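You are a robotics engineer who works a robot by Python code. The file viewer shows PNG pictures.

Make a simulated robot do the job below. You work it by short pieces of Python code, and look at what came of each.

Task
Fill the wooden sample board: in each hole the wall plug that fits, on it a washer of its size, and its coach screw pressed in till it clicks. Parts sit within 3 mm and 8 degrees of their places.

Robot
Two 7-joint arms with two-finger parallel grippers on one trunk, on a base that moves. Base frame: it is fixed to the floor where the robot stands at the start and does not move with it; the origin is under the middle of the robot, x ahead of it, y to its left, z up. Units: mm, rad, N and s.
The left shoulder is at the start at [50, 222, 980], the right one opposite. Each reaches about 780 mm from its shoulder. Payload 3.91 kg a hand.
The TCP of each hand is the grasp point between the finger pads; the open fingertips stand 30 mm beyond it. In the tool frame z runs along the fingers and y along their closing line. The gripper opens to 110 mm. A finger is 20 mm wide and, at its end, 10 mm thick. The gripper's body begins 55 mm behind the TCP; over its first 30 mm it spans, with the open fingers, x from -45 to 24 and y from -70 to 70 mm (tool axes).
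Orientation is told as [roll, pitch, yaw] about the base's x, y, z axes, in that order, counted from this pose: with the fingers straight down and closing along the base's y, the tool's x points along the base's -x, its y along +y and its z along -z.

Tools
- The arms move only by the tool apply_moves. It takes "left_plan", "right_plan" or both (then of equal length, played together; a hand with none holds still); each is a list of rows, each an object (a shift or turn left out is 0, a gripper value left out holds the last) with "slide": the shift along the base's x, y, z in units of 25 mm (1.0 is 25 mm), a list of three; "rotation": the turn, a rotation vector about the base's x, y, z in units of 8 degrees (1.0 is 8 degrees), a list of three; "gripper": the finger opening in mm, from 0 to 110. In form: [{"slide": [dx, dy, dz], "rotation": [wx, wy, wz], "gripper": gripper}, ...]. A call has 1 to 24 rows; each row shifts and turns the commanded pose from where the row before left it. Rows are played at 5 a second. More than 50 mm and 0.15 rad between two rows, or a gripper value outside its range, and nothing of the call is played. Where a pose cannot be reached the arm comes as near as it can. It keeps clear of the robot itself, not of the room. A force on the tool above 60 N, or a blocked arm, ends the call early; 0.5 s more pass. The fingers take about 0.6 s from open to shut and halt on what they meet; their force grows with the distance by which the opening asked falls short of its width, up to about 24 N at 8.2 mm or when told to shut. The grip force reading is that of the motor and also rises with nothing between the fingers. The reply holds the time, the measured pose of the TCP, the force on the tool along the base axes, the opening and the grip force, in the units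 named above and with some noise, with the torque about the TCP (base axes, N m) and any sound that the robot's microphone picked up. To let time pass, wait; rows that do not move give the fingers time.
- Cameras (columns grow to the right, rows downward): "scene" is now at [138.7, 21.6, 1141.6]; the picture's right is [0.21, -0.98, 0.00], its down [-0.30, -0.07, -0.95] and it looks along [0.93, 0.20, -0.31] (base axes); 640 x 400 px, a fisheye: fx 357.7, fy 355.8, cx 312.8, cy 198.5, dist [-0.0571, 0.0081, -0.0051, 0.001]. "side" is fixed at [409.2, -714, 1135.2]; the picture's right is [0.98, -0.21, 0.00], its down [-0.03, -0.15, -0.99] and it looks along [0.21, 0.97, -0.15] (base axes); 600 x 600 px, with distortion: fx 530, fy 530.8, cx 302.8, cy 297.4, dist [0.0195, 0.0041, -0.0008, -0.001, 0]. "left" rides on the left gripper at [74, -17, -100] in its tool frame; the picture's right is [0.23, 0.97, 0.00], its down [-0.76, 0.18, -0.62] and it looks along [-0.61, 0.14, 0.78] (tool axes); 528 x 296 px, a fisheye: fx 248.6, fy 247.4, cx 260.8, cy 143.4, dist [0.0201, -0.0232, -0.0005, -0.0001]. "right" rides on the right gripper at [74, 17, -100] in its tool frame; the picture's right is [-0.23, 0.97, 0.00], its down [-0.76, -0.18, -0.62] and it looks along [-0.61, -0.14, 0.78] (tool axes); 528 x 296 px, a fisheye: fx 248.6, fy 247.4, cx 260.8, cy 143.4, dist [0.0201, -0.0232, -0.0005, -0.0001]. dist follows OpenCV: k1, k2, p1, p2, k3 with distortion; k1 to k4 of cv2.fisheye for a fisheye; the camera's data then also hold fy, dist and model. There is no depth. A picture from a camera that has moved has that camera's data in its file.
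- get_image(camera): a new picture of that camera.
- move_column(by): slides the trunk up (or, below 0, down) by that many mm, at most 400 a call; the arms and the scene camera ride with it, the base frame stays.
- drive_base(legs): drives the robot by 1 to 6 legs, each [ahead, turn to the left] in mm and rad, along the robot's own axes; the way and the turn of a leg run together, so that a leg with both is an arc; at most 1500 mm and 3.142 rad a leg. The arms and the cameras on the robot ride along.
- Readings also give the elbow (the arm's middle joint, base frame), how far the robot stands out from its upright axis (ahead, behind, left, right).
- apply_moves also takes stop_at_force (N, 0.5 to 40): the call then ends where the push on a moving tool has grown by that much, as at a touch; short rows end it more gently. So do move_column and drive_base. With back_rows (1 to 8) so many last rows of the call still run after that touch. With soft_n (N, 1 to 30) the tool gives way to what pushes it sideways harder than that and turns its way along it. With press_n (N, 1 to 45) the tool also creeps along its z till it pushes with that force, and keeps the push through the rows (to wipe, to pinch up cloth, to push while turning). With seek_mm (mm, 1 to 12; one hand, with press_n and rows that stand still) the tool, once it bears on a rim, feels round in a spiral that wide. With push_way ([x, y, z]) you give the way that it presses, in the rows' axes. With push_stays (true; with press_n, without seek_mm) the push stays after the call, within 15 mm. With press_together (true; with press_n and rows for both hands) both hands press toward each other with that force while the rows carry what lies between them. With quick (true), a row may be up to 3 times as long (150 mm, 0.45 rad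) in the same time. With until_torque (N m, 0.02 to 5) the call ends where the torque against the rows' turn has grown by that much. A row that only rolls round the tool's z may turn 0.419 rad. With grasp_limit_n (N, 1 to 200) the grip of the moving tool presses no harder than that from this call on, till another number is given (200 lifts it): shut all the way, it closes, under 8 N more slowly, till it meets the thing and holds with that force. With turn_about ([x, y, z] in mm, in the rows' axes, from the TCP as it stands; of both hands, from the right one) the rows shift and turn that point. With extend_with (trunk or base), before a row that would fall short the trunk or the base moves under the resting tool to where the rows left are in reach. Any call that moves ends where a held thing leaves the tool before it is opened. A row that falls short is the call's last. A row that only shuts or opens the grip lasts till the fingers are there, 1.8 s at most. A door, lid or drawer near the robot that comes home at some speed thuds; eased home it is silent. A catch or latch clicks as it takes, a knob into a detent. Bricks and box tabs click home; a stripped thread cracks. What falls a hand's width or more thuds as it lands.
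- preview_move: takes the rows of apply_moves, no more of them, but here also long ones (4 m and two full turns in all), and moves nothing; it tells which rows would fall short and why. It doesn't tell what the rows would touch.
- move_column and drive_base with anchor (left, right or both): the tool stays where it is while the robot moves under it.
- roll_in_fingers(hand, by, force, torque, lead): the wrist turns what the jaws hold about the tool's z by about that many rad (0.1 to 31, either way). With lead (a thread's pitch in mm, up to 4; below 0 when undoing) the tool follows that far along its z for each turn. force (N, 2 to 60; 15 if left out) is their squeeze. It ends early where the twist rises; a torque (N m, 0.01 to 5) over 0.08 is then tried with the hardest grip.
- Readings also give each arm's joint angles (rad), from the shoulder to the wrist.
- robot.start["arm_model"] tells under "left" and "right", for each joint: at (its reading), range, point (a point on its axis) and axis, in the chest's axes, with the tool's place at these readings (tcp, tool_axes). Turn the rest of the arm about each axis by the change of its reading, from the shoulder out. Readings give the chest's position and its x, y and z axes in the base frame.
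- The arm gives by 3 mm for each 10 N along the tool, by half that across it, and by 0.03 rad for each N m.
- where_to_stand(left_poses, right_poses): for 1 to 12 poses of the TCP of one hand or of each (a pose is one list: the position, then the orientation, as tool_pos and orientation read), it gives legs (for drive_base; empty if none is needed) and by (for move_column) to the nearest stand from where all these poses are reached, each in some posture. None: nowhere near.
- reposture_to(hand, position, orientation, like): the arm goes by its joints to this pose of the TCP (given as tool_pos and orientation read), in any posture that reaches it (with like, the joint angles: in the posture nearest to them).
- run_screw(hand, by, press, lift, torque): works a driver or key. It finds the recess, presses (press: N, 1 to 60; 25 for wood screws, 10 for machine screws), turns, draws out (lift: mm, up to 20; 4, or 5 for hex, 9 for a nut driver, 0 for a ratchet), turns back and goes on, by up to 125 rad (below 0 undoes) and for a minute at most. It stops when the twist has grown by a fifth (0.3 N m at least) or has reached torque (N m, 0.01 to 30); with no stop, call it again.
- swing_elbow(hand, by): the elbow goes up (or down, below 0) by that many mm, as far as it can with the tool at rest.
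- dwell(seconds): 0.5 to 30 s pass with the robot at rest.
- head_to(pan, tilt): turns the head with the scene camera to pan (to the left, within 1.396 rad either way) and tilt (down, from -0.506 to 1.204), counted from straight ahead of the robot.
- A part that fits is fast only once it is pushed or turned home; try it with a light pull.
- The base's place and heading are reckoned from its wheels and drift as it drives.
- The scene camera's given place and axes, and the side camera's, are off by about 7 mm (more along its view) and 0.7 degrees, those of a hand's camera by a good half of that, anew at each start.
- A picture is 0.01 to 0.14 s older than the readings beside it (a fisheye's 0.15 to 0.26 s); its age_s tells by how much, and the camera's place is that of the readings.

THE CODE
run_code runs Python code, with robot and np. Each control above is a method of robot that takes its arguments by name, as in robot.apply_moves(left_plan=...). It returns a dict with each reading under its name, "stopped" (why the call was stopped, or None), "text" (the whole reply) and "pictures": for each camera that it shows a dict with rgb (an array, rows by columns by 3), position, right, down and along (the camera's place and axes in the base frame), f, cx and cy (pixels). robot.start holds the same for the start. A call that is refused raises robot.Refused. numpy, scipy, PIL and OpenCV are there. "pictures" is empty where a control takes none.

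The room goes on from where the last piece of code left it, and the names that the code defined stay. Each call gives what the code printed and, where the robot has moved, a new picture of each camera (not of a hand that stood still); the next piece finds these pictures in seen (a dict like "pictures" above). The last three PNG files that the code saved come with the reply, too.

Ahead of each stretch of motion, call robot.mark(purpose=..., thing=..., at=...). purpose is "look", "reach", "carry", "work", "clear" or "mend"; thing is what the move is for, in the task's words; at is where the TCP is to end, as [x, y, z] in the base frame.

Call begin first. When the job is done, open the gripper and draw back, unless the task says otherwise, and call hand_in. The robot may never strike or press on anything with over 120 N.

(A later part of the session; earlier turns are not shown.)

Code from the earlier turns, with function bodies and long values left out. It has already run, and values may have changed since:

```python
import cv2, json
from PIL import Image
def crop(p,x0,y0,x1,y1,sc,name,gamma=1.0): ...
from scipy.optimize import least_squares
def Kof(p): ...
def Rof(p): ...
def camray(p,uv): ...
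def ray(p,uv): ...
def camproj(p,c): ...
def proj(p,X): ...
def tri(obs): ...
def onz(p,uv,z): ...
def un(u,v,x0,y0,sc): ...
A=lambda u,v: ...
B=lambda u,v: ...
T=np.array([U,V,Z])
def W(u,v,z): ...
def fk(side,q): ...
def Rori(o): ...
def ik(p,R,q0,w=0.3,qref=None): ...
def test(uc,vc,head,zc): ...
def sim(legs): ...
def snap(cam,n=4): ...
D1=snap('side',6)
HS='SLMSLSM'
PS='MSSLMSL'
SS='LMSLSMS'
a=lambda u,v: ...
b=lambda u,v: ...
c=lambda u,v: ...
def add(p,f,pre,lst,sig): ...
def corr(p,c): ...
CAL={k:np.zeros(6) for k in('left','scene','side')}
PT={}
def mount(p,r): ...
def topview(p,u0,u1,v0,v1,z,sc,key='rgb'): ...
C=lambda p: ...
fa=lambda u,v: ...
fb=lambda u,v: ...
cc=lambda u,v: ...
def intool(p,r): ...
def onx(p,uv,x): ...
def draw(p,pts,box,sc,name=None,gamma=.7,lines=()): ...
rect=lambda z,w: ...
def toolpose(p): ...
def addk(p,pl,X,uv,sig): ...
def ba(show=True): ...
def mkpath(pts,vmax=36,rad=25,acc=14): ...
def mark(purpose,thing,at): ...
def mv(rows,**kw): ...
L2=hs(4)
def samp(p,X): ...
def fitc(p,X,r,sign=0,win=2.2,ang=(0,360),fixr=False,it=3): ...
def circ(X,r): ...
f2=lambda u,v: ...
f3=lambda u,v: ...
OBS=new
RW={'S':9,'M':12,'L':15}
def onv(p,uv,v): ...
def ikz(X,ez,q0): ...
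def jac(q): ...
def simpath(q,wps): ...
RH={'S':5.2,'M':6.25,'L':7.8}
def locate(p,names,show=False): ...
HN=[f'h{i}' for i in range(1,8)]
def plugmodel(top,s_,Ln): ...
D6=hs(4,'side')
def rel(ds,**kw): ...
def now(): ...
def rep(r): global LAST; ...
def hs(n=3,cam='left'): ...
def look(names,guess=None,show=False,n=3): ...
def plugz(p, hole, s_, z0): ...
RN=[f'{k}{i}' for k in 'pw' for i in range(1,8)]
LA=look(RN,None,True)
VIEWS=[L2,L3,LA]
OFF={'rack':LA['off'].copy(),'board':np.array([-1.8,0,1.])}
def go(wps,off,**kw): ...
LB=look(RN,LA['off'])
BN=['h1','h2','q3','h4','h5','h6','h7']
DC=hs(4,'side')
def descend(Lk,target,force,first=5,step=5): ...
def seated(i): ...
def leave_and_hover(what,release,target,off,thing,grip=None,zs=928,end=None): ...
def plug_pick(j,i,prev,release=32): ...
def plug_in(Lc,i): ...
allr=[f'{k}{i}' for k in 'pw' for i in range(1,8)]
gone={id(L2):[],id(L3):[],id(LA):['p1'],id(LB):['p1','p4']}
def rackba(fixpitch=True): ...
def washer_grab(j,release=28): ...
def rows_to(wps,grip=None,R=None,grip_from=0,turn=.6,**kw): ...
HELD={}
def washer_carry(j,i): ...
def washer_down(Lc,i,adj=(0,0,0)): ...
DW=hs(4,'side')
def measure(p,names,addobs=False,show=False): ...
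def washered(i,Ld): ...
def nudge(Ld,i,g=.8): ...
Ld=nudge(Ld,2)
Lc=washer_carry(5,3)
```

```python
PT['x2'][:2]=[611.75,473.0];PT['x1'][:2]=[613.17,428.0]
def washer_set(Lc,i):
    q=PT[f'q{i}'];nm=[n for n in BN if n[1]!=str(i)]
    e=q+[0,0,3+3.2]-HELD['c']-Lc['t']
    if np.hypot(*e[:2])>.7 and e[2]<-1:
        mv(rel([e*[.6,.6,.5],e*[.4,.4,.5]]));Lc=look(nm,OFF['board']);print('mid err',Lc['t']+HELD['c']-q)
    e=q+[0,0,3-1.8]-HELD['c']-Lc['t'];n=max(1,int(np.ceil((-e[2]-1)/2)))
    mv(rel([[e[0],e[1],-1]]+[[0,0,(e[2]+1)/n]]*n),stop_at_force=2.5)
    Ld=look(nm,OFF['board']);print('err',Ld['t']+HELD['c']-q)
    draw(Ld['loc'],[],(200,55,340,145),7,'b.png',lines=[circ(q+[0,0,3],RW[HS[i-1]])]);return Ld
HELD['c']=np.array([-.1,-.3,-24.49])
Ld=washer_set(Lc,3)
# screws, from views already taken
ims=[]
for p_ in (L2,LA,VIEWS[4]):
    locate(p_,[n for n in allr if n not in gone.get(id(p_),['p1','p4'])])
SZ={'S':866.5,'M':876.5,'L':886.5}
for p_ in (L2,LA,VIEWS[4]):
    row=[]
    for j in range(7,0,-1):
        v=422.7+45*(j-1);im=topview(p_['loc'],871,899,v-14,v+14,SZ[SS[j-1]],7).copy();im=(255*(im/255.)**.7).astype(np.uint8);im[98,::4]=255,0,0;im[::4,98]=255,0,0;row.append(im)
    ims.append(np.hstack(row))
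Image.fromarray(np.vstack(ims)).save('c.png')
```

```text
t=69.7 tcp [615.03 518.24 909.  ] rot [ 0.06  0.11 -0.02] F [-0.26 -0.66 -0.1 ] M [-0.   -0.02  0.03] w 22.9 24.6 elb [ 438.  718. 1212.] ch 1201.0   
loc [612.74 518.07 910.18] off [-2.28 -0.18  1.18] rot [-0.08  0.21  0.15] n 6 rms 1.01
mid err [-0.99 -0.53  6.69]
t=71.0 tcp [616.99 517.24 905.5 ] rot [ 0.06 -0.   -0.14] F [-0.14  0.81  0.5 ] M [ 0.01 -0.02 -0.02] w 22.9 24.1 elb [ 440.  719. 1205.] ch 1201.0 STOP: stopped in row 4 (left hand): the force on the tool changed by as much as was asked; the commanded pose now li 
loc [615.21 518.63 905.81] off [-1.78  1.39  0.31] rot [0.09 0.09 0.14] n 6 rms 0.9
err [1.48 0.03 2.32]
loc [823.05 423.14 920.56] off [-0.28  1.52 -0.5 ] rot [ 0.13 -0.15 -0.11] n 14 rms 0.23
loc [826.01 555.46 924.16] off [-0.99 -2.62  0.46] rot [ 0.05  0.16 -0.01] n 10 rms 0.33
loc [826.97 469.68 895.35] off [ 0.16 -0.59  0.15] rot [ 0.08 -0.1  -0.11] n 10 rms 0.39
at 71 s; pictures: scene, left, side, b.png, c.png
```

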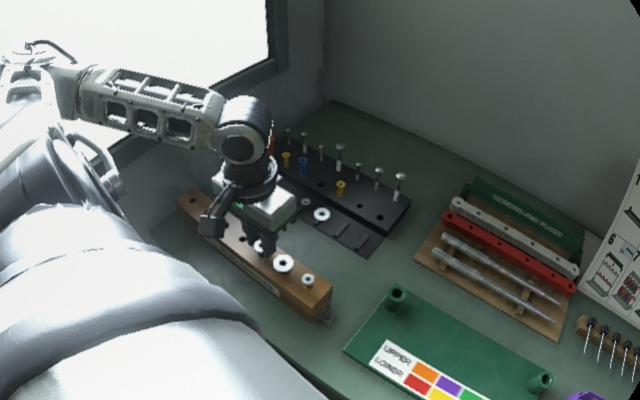

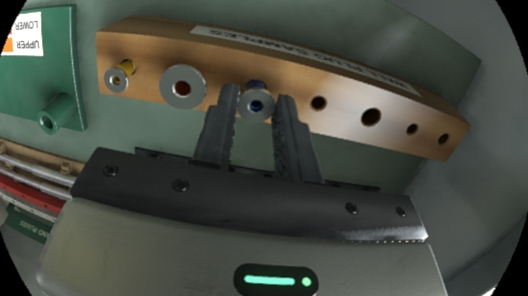

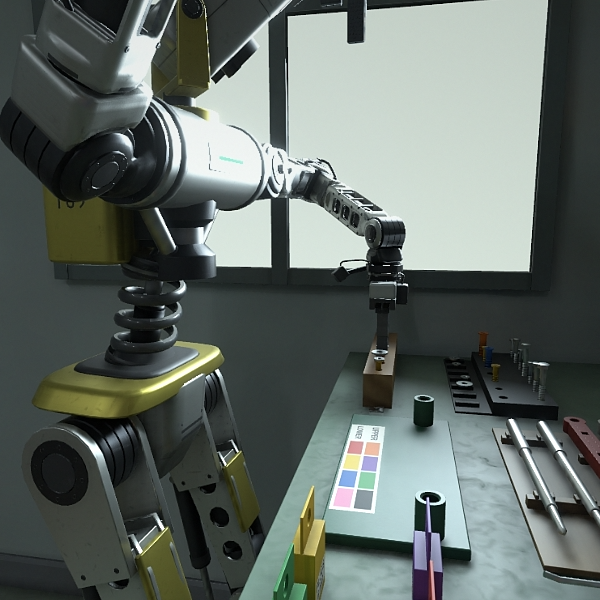

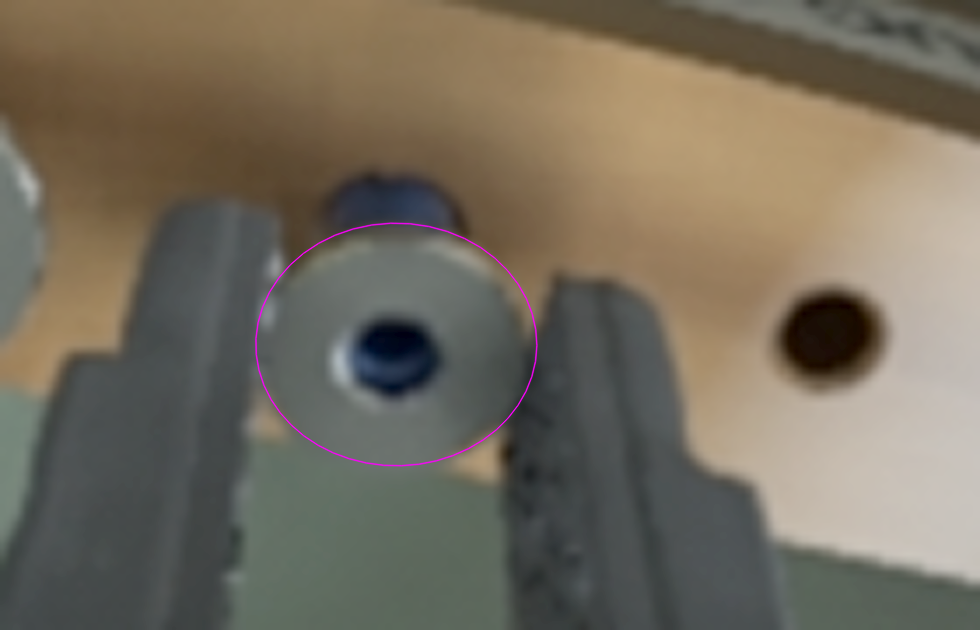

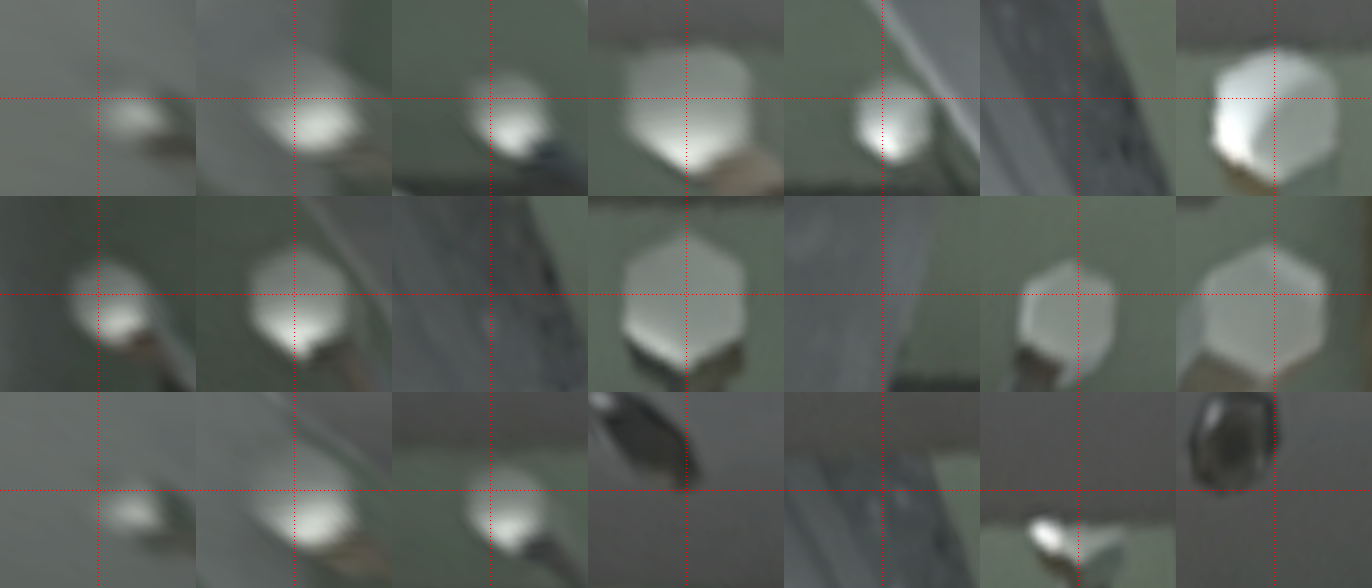

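```python
r=mv(rel([[-.6,0,.9],[-.7,0,0]]))
Ld=look([n for n in BN if n[1]!='3'],OFF['board']);print('err',Ld['t']+HELD['c']-PT['q3'])
SZ={'S':863.9,'M':874.7,'L':885.5};AF={'S':10,'M':13,'L':17}
for j in range(1,8):
    PT[f's{j}']=np.array([883.6+.33*(j-1),422.8+45*(j-1),SZ[SS[j-1]]])
    PT[f'e{j}']=np.array([824.8+.36*(j-1),423.4+45*(j-1),823.])
for p_,js in ((LA,[1]),(VIEWS[4],[1,4]),(LB,[1])):
    if p_ is LB: locate(p_,[n for n in allr if n not in('p1','p4')])
    for j in js:
        X=PT[f'e{j}'];o=fitc(p_['loc'],X,RH[PS[j-1]]+.3,1);c0=T@p_['loc']['position'];d=o[0]-c0;k=(X-c0)[:2]@d[:2]/(d[:2]@d[:2]);print(j,o,c0+d*k)
draw(Ld['loc'],[],(200,55,340,145),7,'b.png',lines=[circ(PT['q3']+[0,0,3],12)]);
```

```text
t=71.6 tcp [614.99 518.33 906.7 ] rot [ 0.06 -0.   -0.14] F [0.42 0.29 1.1 ] M [-0.03 -0.03 -0.02] w 22.9 23.8 elb [ 440.  719. 1213.] ch 1201.0   
loc [614.67 519.37 906.92] off [-0.32  1.03  0.22] rot [-0.03  0.02  0.14] n 6 rms 0.89
err [0.94 0.77 3.43]
1 (array([825.41, 423.06, 823.  ]), np.float64(6.533497880433099), np.float64(0.10506394949335718)) [825.09 423.58 823.93]
1 (array([825.6, 423.1, 823. ]), np.float64(6.622991111183098), np.float64(0.09726935108526202)) [824.82 423.44 824.93]
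4 (array([827.03, 560.13, 823.  ]), np.float64(8.11576519986638), np.float64(0.13224582850994082)) [825.84 558.43 825.85]
loc [826.52 558.33 896.42] off [-0.52 -2.39  0.72] rot [ 0.22  0.07 -0.06] n 9 rms 0.26
1 (array([825.39, 422.64, 823.  ]), np.float64(6.53856515682632), np.float64(0.05708400373362199)) [824.89 423.46 824.23]
at 72 s; pictures: scene, side, b.png
```

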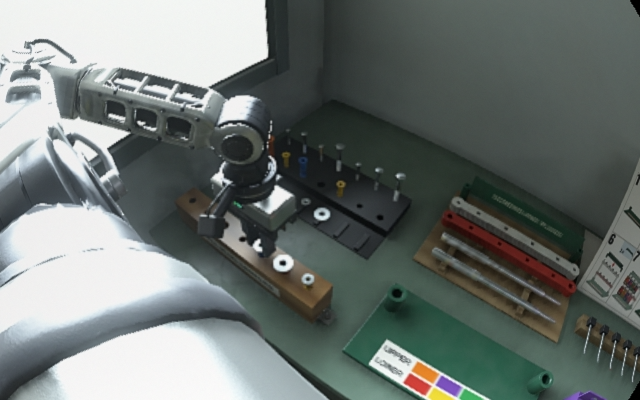

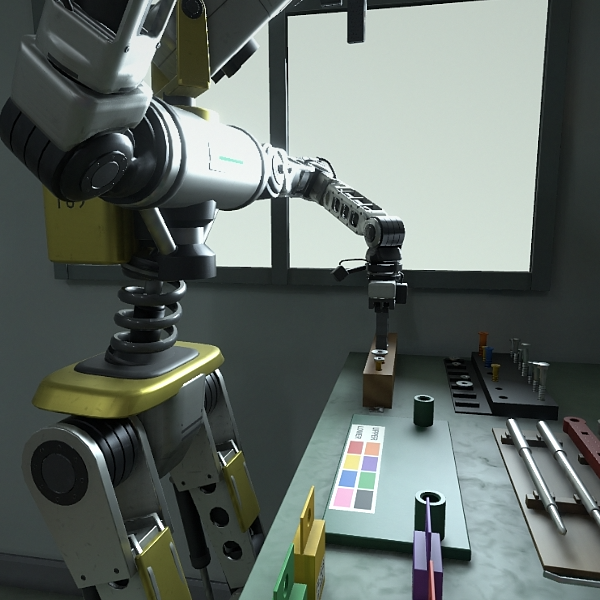

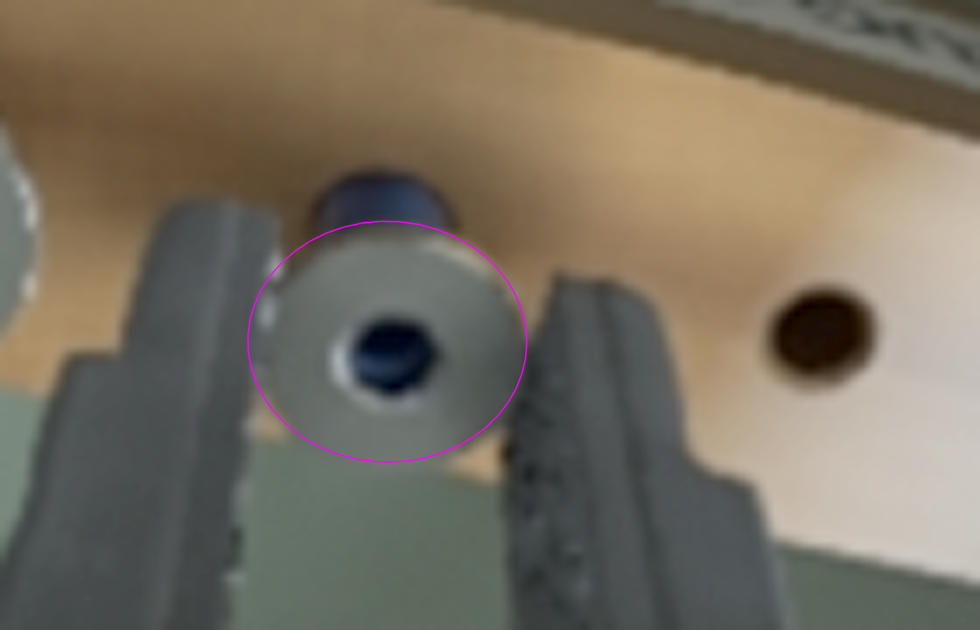

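```python
washered(3,Ld)
for j in range(1,8): PT[f'e{j}'][2]=824.3+.22*(j-1)
RN+=['e1','e2','e4']
SN={'S':'small coach screw','M':'medium coach screw','L':'large coach screw'}
def hexr(an,af,ro=0): return af/2/np.cos((an-ro-np.pi/2+np.pi/6)%(np.pi/3)-np.pi/6)
def hexl(X,af,ro=0):
    an=np.radians(np.arange(7)*60.)+ro;return (np.array(X)+af/np.sqrt(3)*np.c_[np.cos(an),np.sin(an),0*an])@T
HH={'S':4,'M':5.5,'L':7};SR={'S':3,'M':4,'L':5}
def screw_hover(j,release):
    z_=SS[j-1];p=PT[f's{j}'];op=AF[z_]+14
    leave_and_hover(None,release,p+[0,0,42],OFF['rack'],SN[z_],end=p+[0,0,23],grip=op if abs(op-(release or 0))>=3 else None,zs=938)
    La=look(RN,OFF['rack'],True);assert La['n']>=2;OFF['rack']=La['off'].copy()
    draw(La['loc'],[],(150,0,430,150),4,'a.png',lines=[hexl(PT[f's{k}'],AF[SS[k-1]]) for k in range(1,8)]+[circ(np.r_[p[:2],824.8],SR[z_])])
    return La
La=screw_hover(1,32)
```

```text
t=74.6 tcp [883.99 424.52 925.6 ] rot [ 0.06  0.23 -0.14] F [-0.02 -0.45  0.7 ] M [ 0.02 -0.   -0.01] w 31.9 0.1 elb [ 629.  552. 1074.] ch 1201.3   
loc [880.69 424.28 926.63] off [-3.3  -0.24  1.03] rot [ 0.13  0.31 -0.15] n 8 rms 0.76
p3 [825.49 513.57 854.34] [-0.14 -0.05  0.  ] 8.08 0.05 True
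p5 [826.36 603.42 864.9 ] [ 0.18 -0.2   0.  ] 9.22 0.14 True
p6 [826.65 648.23 855.62] [ 0.11 -0.12  0.  ] 8.18 0.17 True
p7 [827.13 693.64 875.16] [0.16 0.18 0.  ] 10.33 0.27 True
w4 [778.36 559.21 816.36] [-0.2  -0.09  0.  ] 9.09 0.08 True
w6 [769.96 649.51 816.76] [-0.09 -0.17  0.  ] 9.09 0.17 True
w7 [769.36 695.43 816.94] [-0.07  0.16  0.  ] 12.04 0.16 True
e2 [825.27 468.42 824.52] [0.11 0.02 0.  ] 5.5 0.07 True
e4 [825.95 558.87 824.96] [0.07 0.47 0.  ] 8.0 0.11 True
at 75 s; pictures: scene, left, side, a.png
```

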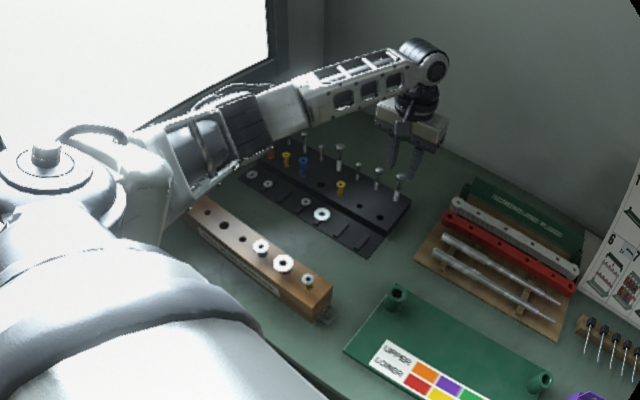

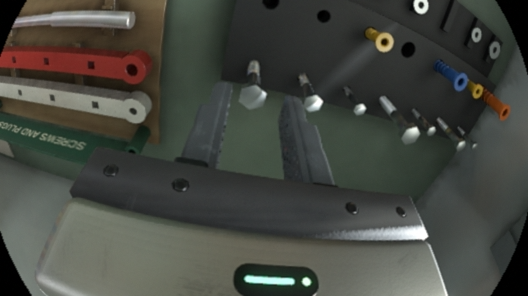

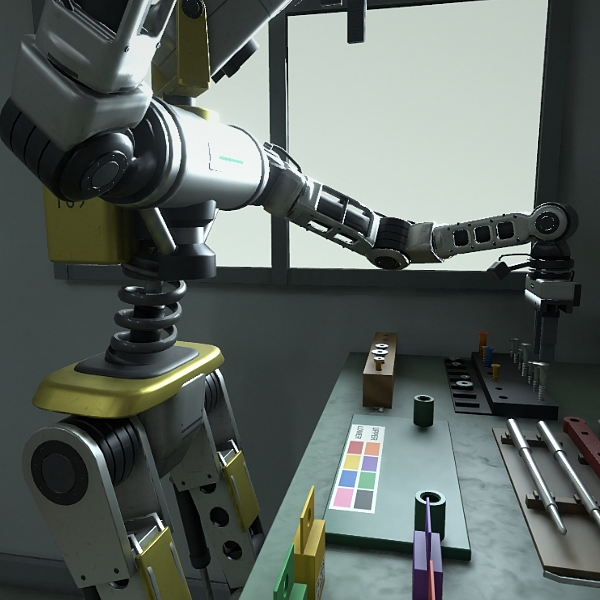

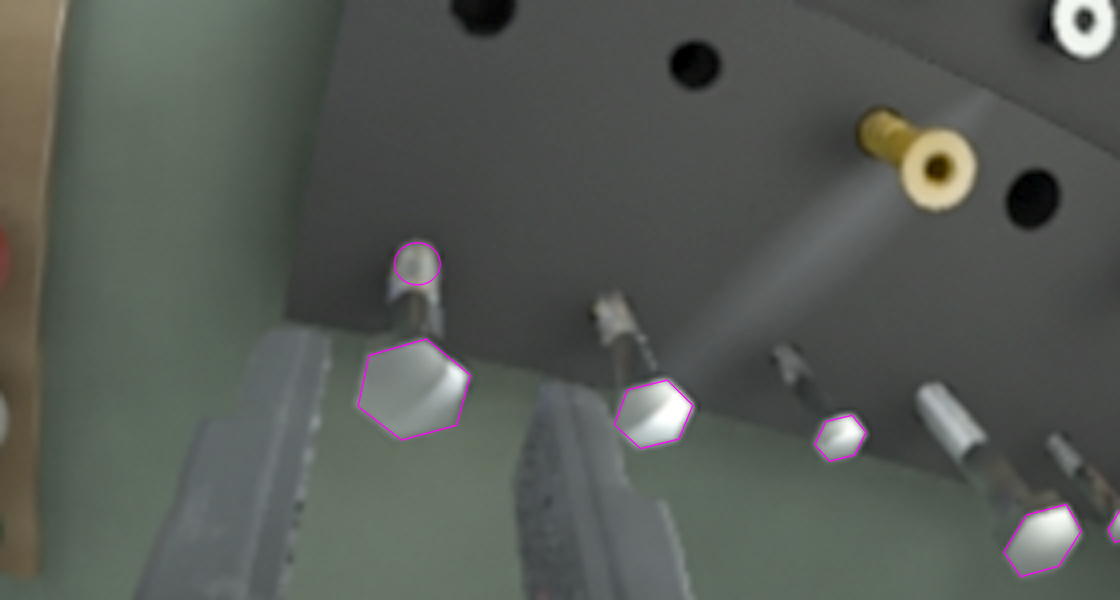

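```python
LS={'S':61,'M':72,'L':82.5};GD={'S':25,'M':24.3,'L':23.3}
def screw_carry(La,j,i,gap=7):
    z_=SS[j-1];assert z_==HS[i-1];p=PT[f's{j}'];x=PT[f'x{i}']
    r=mv(go([p+[0,0.3,33],p+[0,0.3,GD[z_]]],La['off'],acc=10,rad=5,turn=False)+[{'gripper':0}])
    assert not r['stopped'] and abs(r['left_grip_width']-AF[z_]+.7)<1.5
    Lb=look(RN,OFF['rack']);HELD['c']=p-Lb['t'];HELD['c'][1]=-.3;d=-HELD['c'][2];print('held',p-Lb['t'])
    t0,_=now();hz=d+LS[z_]+gap
    mark('carry',SN[z_],x+[0,0,d+HH[z_]])
    top=x[2]+hz+6
    r=mv(rows_to([t0+[0,0,62],np.r_[p[0]-35,p[1],top],x+[50,0,hz+6]-OFF['board'],x+[0,0,hz]-OFF['board']],rad=30,acc=11))
    Lc=look([n for n in BN if n[1]!=str(i)],OFF['board'],True);OFF['board']=Lc['off'].copy();print('err',Lc['t']+HELD['c']-x)
    hd=Lc['t']+HELD['c']
    draw(Lc['loc'],[],(215,30,305,130),9,'a.png',lines=[hexl(hd,AF[z_]),circ(hd-[0,0,LS[z_]-8],SR[z_]),circ(x,RW[z_])])
    return Lc
Lc=screw_carry(La,1,2)
DW=hs(6,'side');crop(DW,360,290,405,370,13,'c.png',.7)
```

```text
t=76.0 tcp [886.19 423.73 909.5 ] rot [0.11 0.12 0.49] F [-0.4  -0.83  0.6 ] M [-0.02  0.01 -0.02] w 18.3 23.9 elb [ 629.  545. 1067.] ch 1201.3   
Traceback (most recent call last):
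  File "code38", line 16, in <module>
    Lc=screw_carry(La,1,2)
  File "code38", line 6, in screw_carry
    assert not r['stopped'] and abs(r['left_grip_width']-AF[z_]+.7)<1.5
           ^^^^^^^^^^^^^^^^^^^^^^^^^^^^^^^^^^^^^^^^^^^^^^^^^^^^^^^^^^^^
AssertionError
at 76 s; pictures: scene, left, side
```

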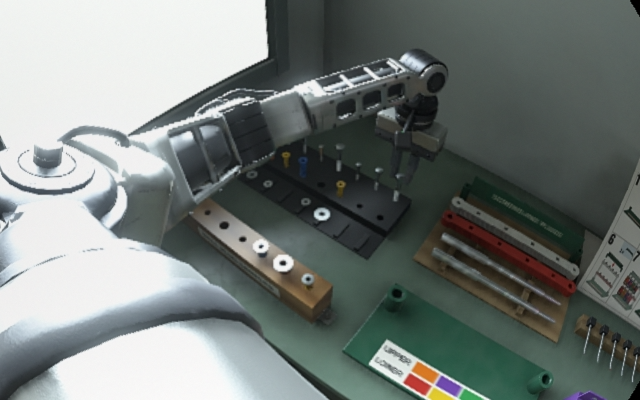

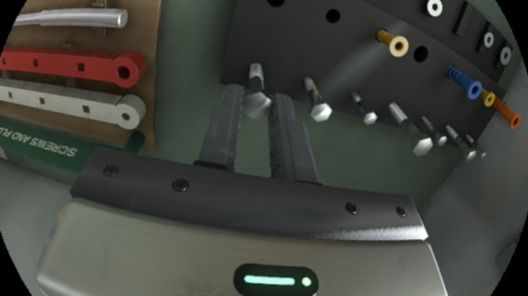

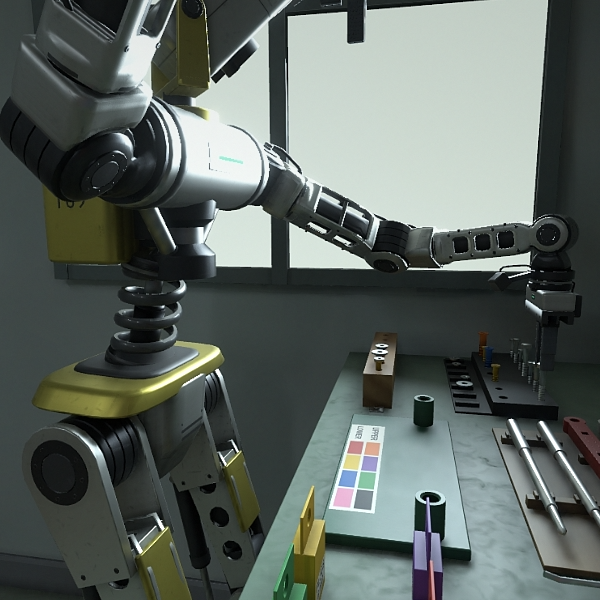

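```python
def screw_grip(La,j):
    z_=SS[j-1];p=PT[f's{j}']
    r=mv(go([p+[0,0.3,33],p+[0,0.3,GD[z_]]],La['off'],acc=10,rad=5,turn=False)+[{'gripper':0}])
    assert not r['stopped'] and AF[z_]-2<r['left_grip_width']<AF[z_]*1.16+.5
def screw_carry(j,i,gap=7):
    z_=SS[j-1];assert z_==HS[i-1];p=PT[f's{j}'];x=PT[f'x{i}']
    Lb=look(RN,OFF['rack']);HELD['c']=p-Lb['t'];HELD['c'][1]=-.3;d=-HELD['c'][2];print('held',p-Lb['t'])
    t0,_=now();hz=d+LS[z_]+gap
    mark('carry',SN[z_],x+[0,0,d+HH[z_]])
    top=x[2]+hz+6
    r=mv(rows_to([t0+[0,0,62],np.r_[p[0]-35,p[1],top],x+[50,0,hz+6]-OFF['board'],x+[0,0,hz]-OFF['board']],rad=30,acc=11))
    Lc=look([n for n in BN if n[1]!=str(i)],OFF['board'],True);OFF['board']=Lc['off'].copy();print('err',Lc['t']+HELD['c']-x)
    hd=Lc['t']+HELD['c']
    draw(Lc['loc'],[],(215,30,305,130),9,'a.png',lines=[hexl(hd,AF[z_]),circ(hd-[0,0,LS[z_]-8],SR[z_]),circ(x,RW[z_])])
    return Lc
Lc=screw_carry(1,2)
DW=hs(6,'side');crop(DW,360,290,405,370,13,'c.png',.7)
```

```text
loc [884.59 423.32 908.  ] off [-1.6  -0.41 -1.5 ] rot [ 0.16 -0.03  0.41] n 9 rms 0.64
held [ -0.99  -0.52 -22.5 ]
t=78.9 tcp [613.48 473.81 993.8 ] rot [-0.17 -0.06 -0.14] F [ 0.21 -0.23 -0.1 ] M [ 0.    0.02 -0.01] w 18.3 23.9 elb [ 454.  715. 1189.] ch 1200.5   
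loc [614.53 474.65 992.9 ] off [ 1.06  0.84 -0.9 ] rot [-0.1  -0.08  0.02] n 6 rms 1.6
x1 [613.27 427.93 882.  ] [ 0.1  -0.07  0.  ] 8.33 0.11 True
x3 [613.3  518.79 882.  ] [-1.27 -0.28  0.  ] 11.63 0.14 True
h4 [614.01 563.31 861.  ] [0.09 0.01 0.  ] 5.54 0.1 True
h5 [614.31 608.41 861.  ] [0.1  0.11 0.  ] 8.3 0.08 True
h6 [614.62 653.44 861.  ] [0.12 0.14 0.  ] 5.49 0.13 True
h7 [614.77 698.03 861.  ] [-0.02 -0.27  0.  ] 6.18 0.12 True
err [ 1.8   1.35 88.4 ]
at 79 s; pictures: scene, left, side, a.png, c.png
```

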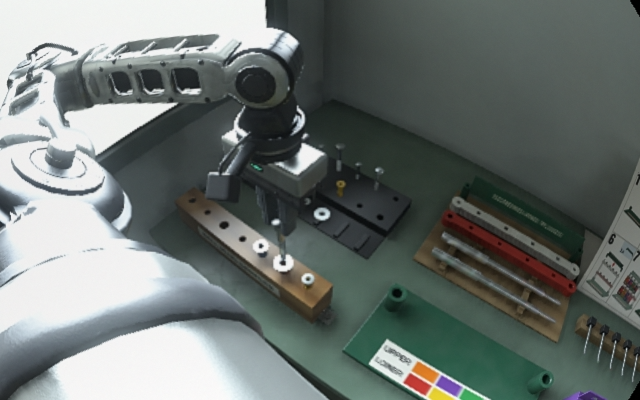

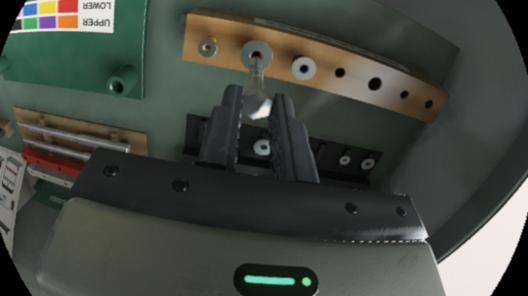

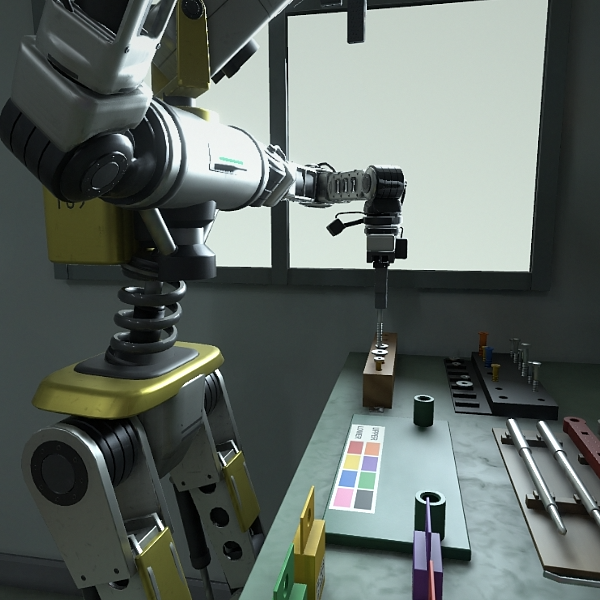

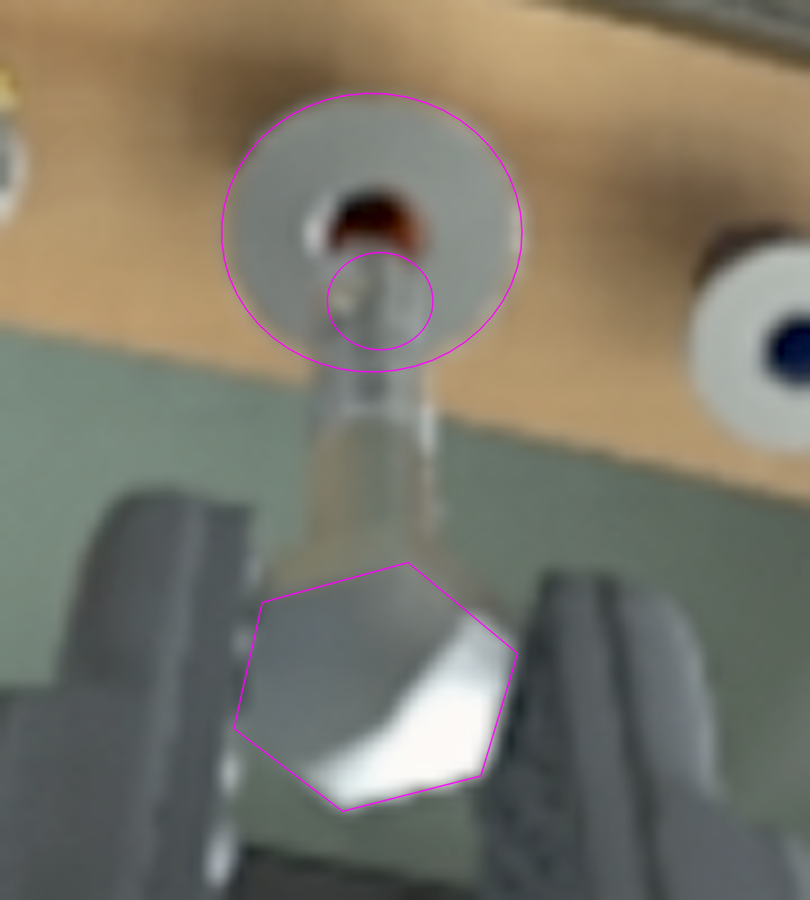

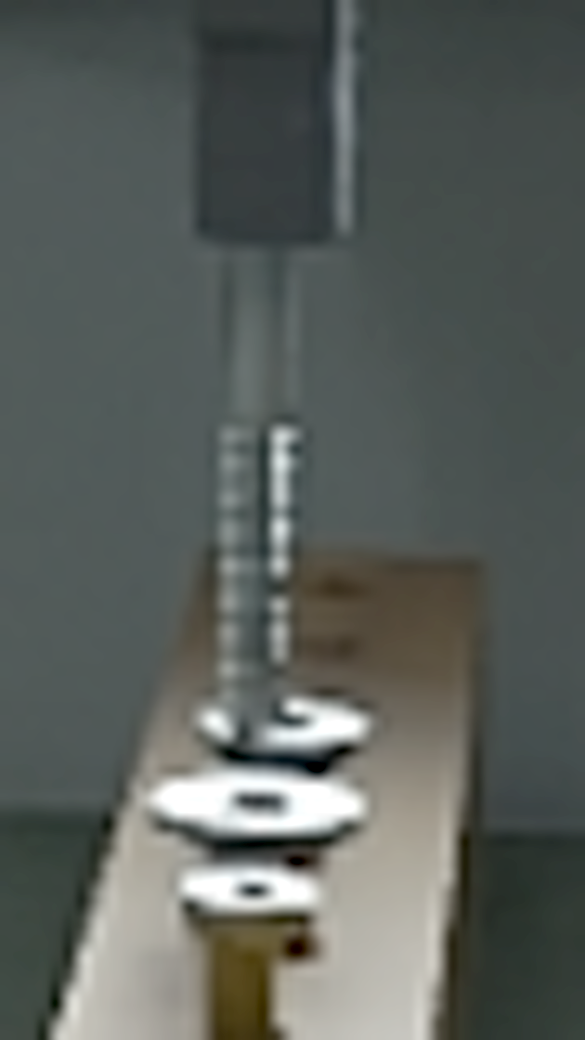

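```python
def sideview(p,u0,u1,z0,z1,v,sc,key='fl'):
    us=u0+(np.arange(int((u1-u0)*sc))+.5)/sc;zs=z1-(np.arange(int((z1-z0)*sc))+.5)/sc
    zz,uu=np.meshgrid(zs,us,indexing='ij');X=np.c_[uu.ravel(),np.full(uu.size,v),zz.ravel()]@T
    m=proj(p,X).reshape(*uu.shape,2).astype(np.float32)
    return cv2.remap(p[key],m[...,0],m[...,1],cv2.INTER_CUBIC)
# tie the side camera to the board's map by the empty holes of the early picture
uvh=[]
for i in range(1,8):
    u0=[o[2] for o in OBS if o[0] is D1 and o[1]==f'h{i}'][0];x0,y0=np.round(u0).astype(int)
    g=D1['fl'][y0-2:y0+3,x0-6:x0+7].mean(2);w=np.clip(np.median(g)*.9-g,0,None);yy,xx=np.mgrid[y0-2:y0+3,x0-6:x0+7];uvh.append([(w*xx).sum()/w.sum(),(w*yy).sum()/w.sum()])
Xh=np.array([PT[n] for n in HN])@T
o=least_squares(lambda c:np.r_[((proj(corr(D1,CAL['side']+c),Xh)-uvh)/.15).ravel(),c[:3]/3,c[3:]/.002],np.zeros(6),x_scale='jac');print(o.x[:3],np.degrees(o.x[3:]),o.fun[:14]*.15)
CS=CAL['side']+o.x
def sidegrid(DW,i,z0=855,z1=1010,sc=7,name='c.png'):
    h=PT[f'h{i}'];im=sideview(corr(DW,CS),h[0]-25,h[0]+25,z0,z1,h[1],sc);im=(255*(np.clip(im,0,255)/255.)**.6).astype(np.uint8)
    for du in(-5,0,5): im[::5,int((25+du)*sc)]=255,0,0
    for z in range(z0+(-z0)%10,z1,10): im[min(int((z1-z)*sc),len(im)-1),:12]=255,255,0
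    if name: Image.fromarray(im).save(name)
    return im
DW=hs(10,'side')
Image.fromarray(np.hstack([sidegrid(DW,2,name=None),sidegrid(DW,1,name=None),sidegrid(DC,2,name=None),sidegrid(D6,3,name=None)])).save('c.png')
PT['x3'][:2]=[613.3,518.8]
Lc=look(BN,OFF['board'],True,n=6);print(Lc['t']+HELD['c']-PT['h2'])
crop(Lc,236,36,278,100,15,'a.png',1.0)
```

```text
[ 3.66 -3.53  3.32] [-0.16 -0.39 -0.05] [-0.   -0.16  0.21 -0.08  0.28  0.04 -0.01  0.1   0.04 -0.14 -0.21  0.18 -0.38  0.1 ]
loc [614.69 474.54 992.85] off [ 1.21  0.73 -0.95] rot [-0.07 -0.01  0.05] n 7 rms 0.58
x1 [613.29 427.87 882.  ] [ 0.12 -0.13  0.  ] 8.33 0.09 True
x2 [611.49 473.25 882.  ] [-0.26  0.25  0.  ] 14.92 0.18 True
x3 [613.3  518.75 882.  ] [-0.   -0.05  0.  ] 11.63 0.13 True
h4 [613.98 563.25 861.  ] [ 0.06 -0.05  0.  ] 5.57 0.08 True
h5 [614.25 608.37 861.  ] [0.04 0.07 0.  ] 8.31 0.09 True
h6 [614.61 653.43 861.  ] [0.11 0.13 0.  ] 5.55 0.12 True
h7 [614.72 698.08 861.  ] [-0.07 -0.22  0.  ] 6.19 0.12 True
[  0.36   0.94 109.35]
at 79 s; pictures: c.png, a.png
```

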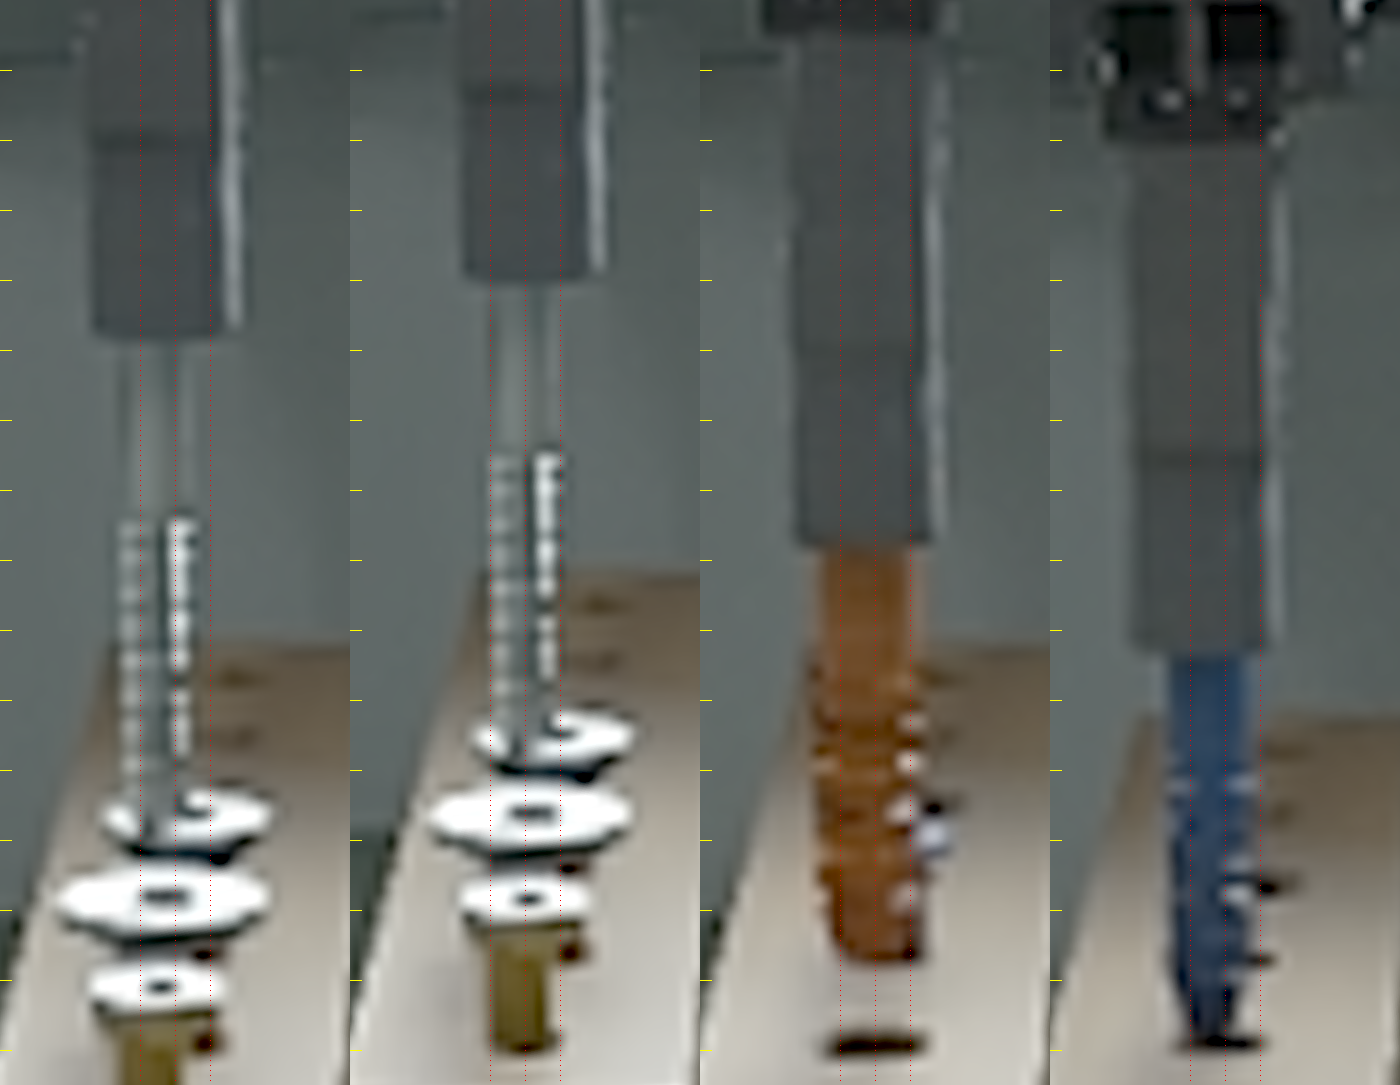

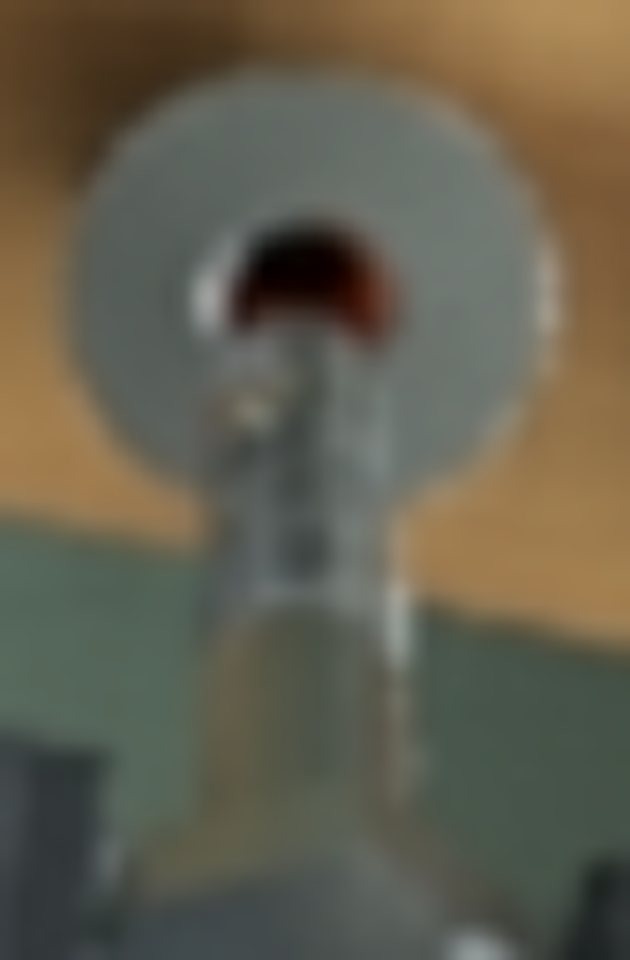

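```python
mark('work',SN['L'],PT['x2']+[0,0,30])
r=mv(rel([[.8,-.2,-3],[0,0,-3],[0,0,-3],[0,0,-3],[.3,-.1,-4],[.3,-.1,-4]]+[[0,0,-5]]*12),stop_at_force=4)
Ld=look([n for n in BN if n[1]!='2'],OFF['board']);print(Ld['t']+HELD['c']-PT['h2'])
DW=hs(6,'side');sidegrid(DW,2,z1=960)
draw(Ld['loc'],[],(205,45,325,135),8,'a.png',lines=[hexl(Ld['t']+HELD['c'],17),circ(PT['h2']+[0,0,21],15)]);
```

```text
t=80.9 tcp [614.72 471.95 976.  ] rot [-0.17  0.   -0.14] F [-0.21  0.23 -2.3 ] M [-0.02  0.01  0.01] w 18.3 24.1 elb [ 457.  712. 1183.] ch 1200.3 STOP: stopped in row 7 (left hand): the force on the tool changed by as much as was asked; the commanded pose now li 
loc [613.31 473.91 975.64] off [-1.41  1.96 -0.36] rot [-0.13  0.11  0.12] n 6 rms 0.5
[-1.02  0.31 92.14]
at 81 s; pictures: scene, left, side, c.png, a.png
```

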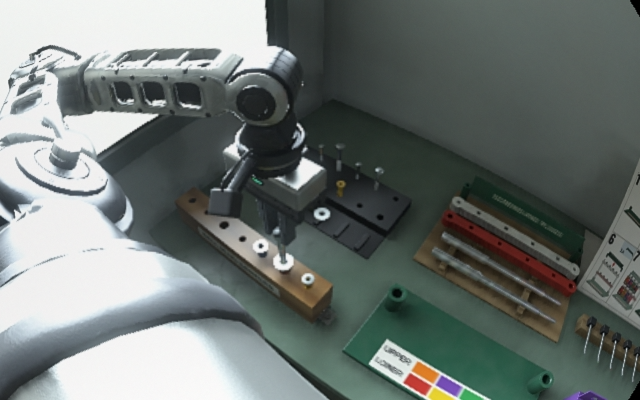

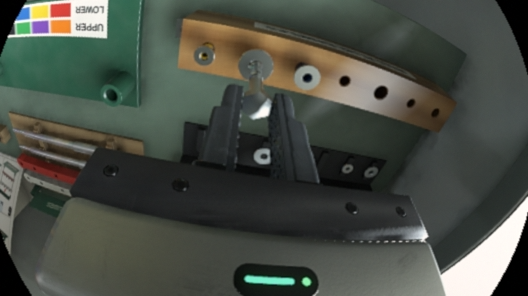

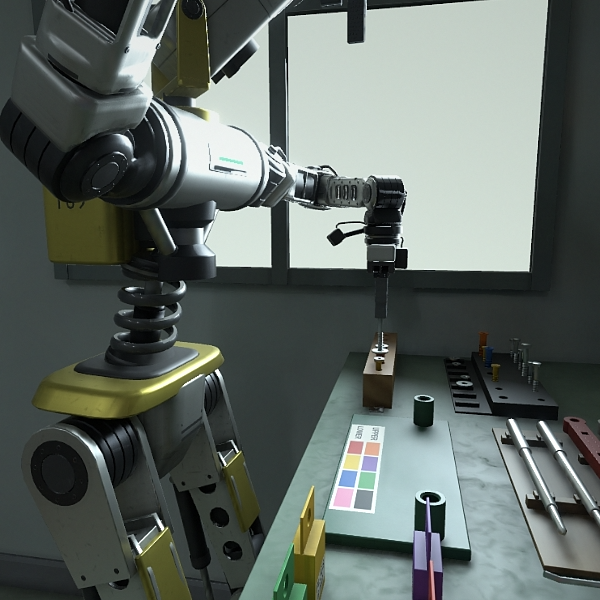

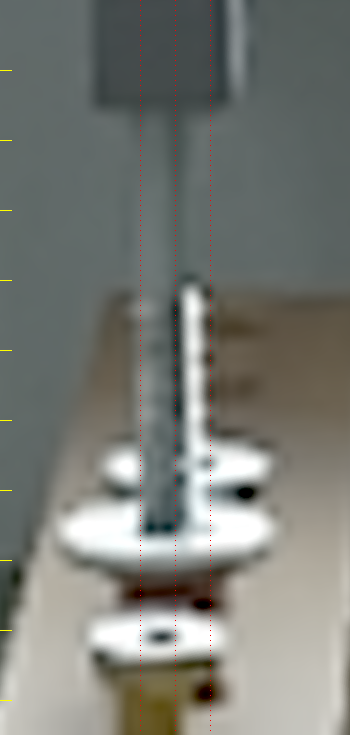

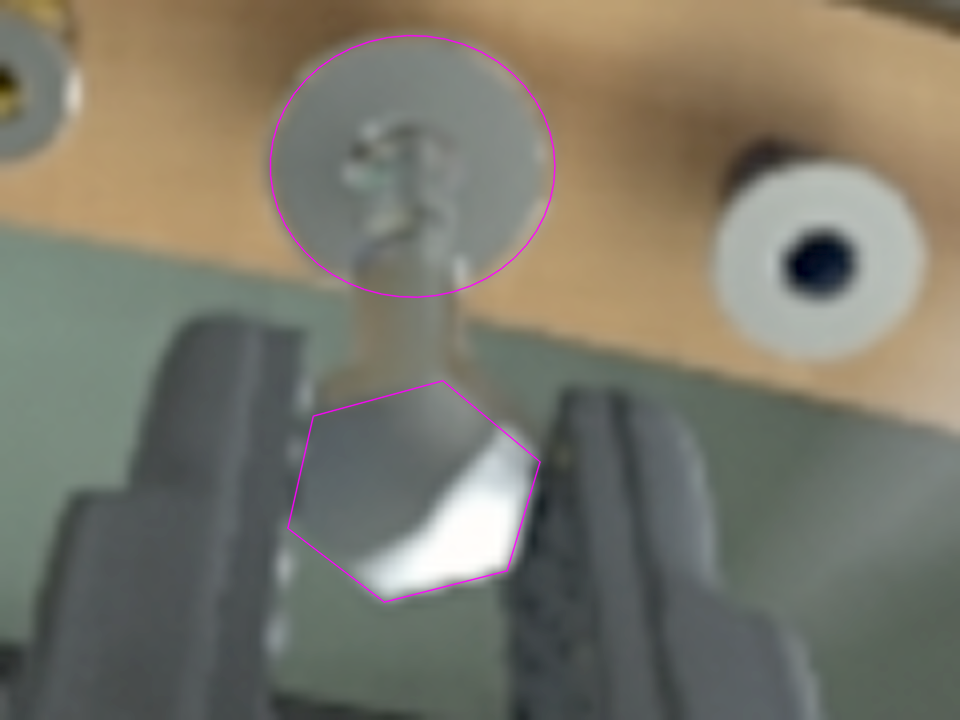

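```python
r=mv(rel([[.3,-.1,-4],[.3,-.1,-4],[.3,0,-5]]+[[0,0,-5]]*9),stop_at_force=15)
Ld=look([n for n in BN if n[1]!='2'],OFF['board']);print(Ld['t']+HELD['c']-PT['h2'])
DW=hs(6,'side');sidegrid(DW,2,z1=960)
draw(Ld['loc'],[],(205,45,325,145),8,'a.png',lines=[hexl(Ld['t']+HELD['c'],17),circ(PT['h2']+[0,0,21],15)]);
```

```text
t=82.3 tcp [614.89 471.81 967.2 ] rot [-0.17  0.   -0.14] F [ 0.34 -0.29 -0.3 ] M [ 0.   -0.01  0.02] w 18.3 23.9 elb [ 460.  714. 1181.] ch 1200.2 STOP: stopped in row 5 (left hand): the force on the tool changed by as much as was asked; the commanded pose now li {'heard': 'snap'}
loc [614.09 473.61 965.91] off [-0.8   1.8  -1.29] rot [-0.17  0.11 -0.05] n 6 rms 0.39
[-0.24  0.01 82.41]
at 82 s; pictures: scene, left, side, c.png, a.png
```

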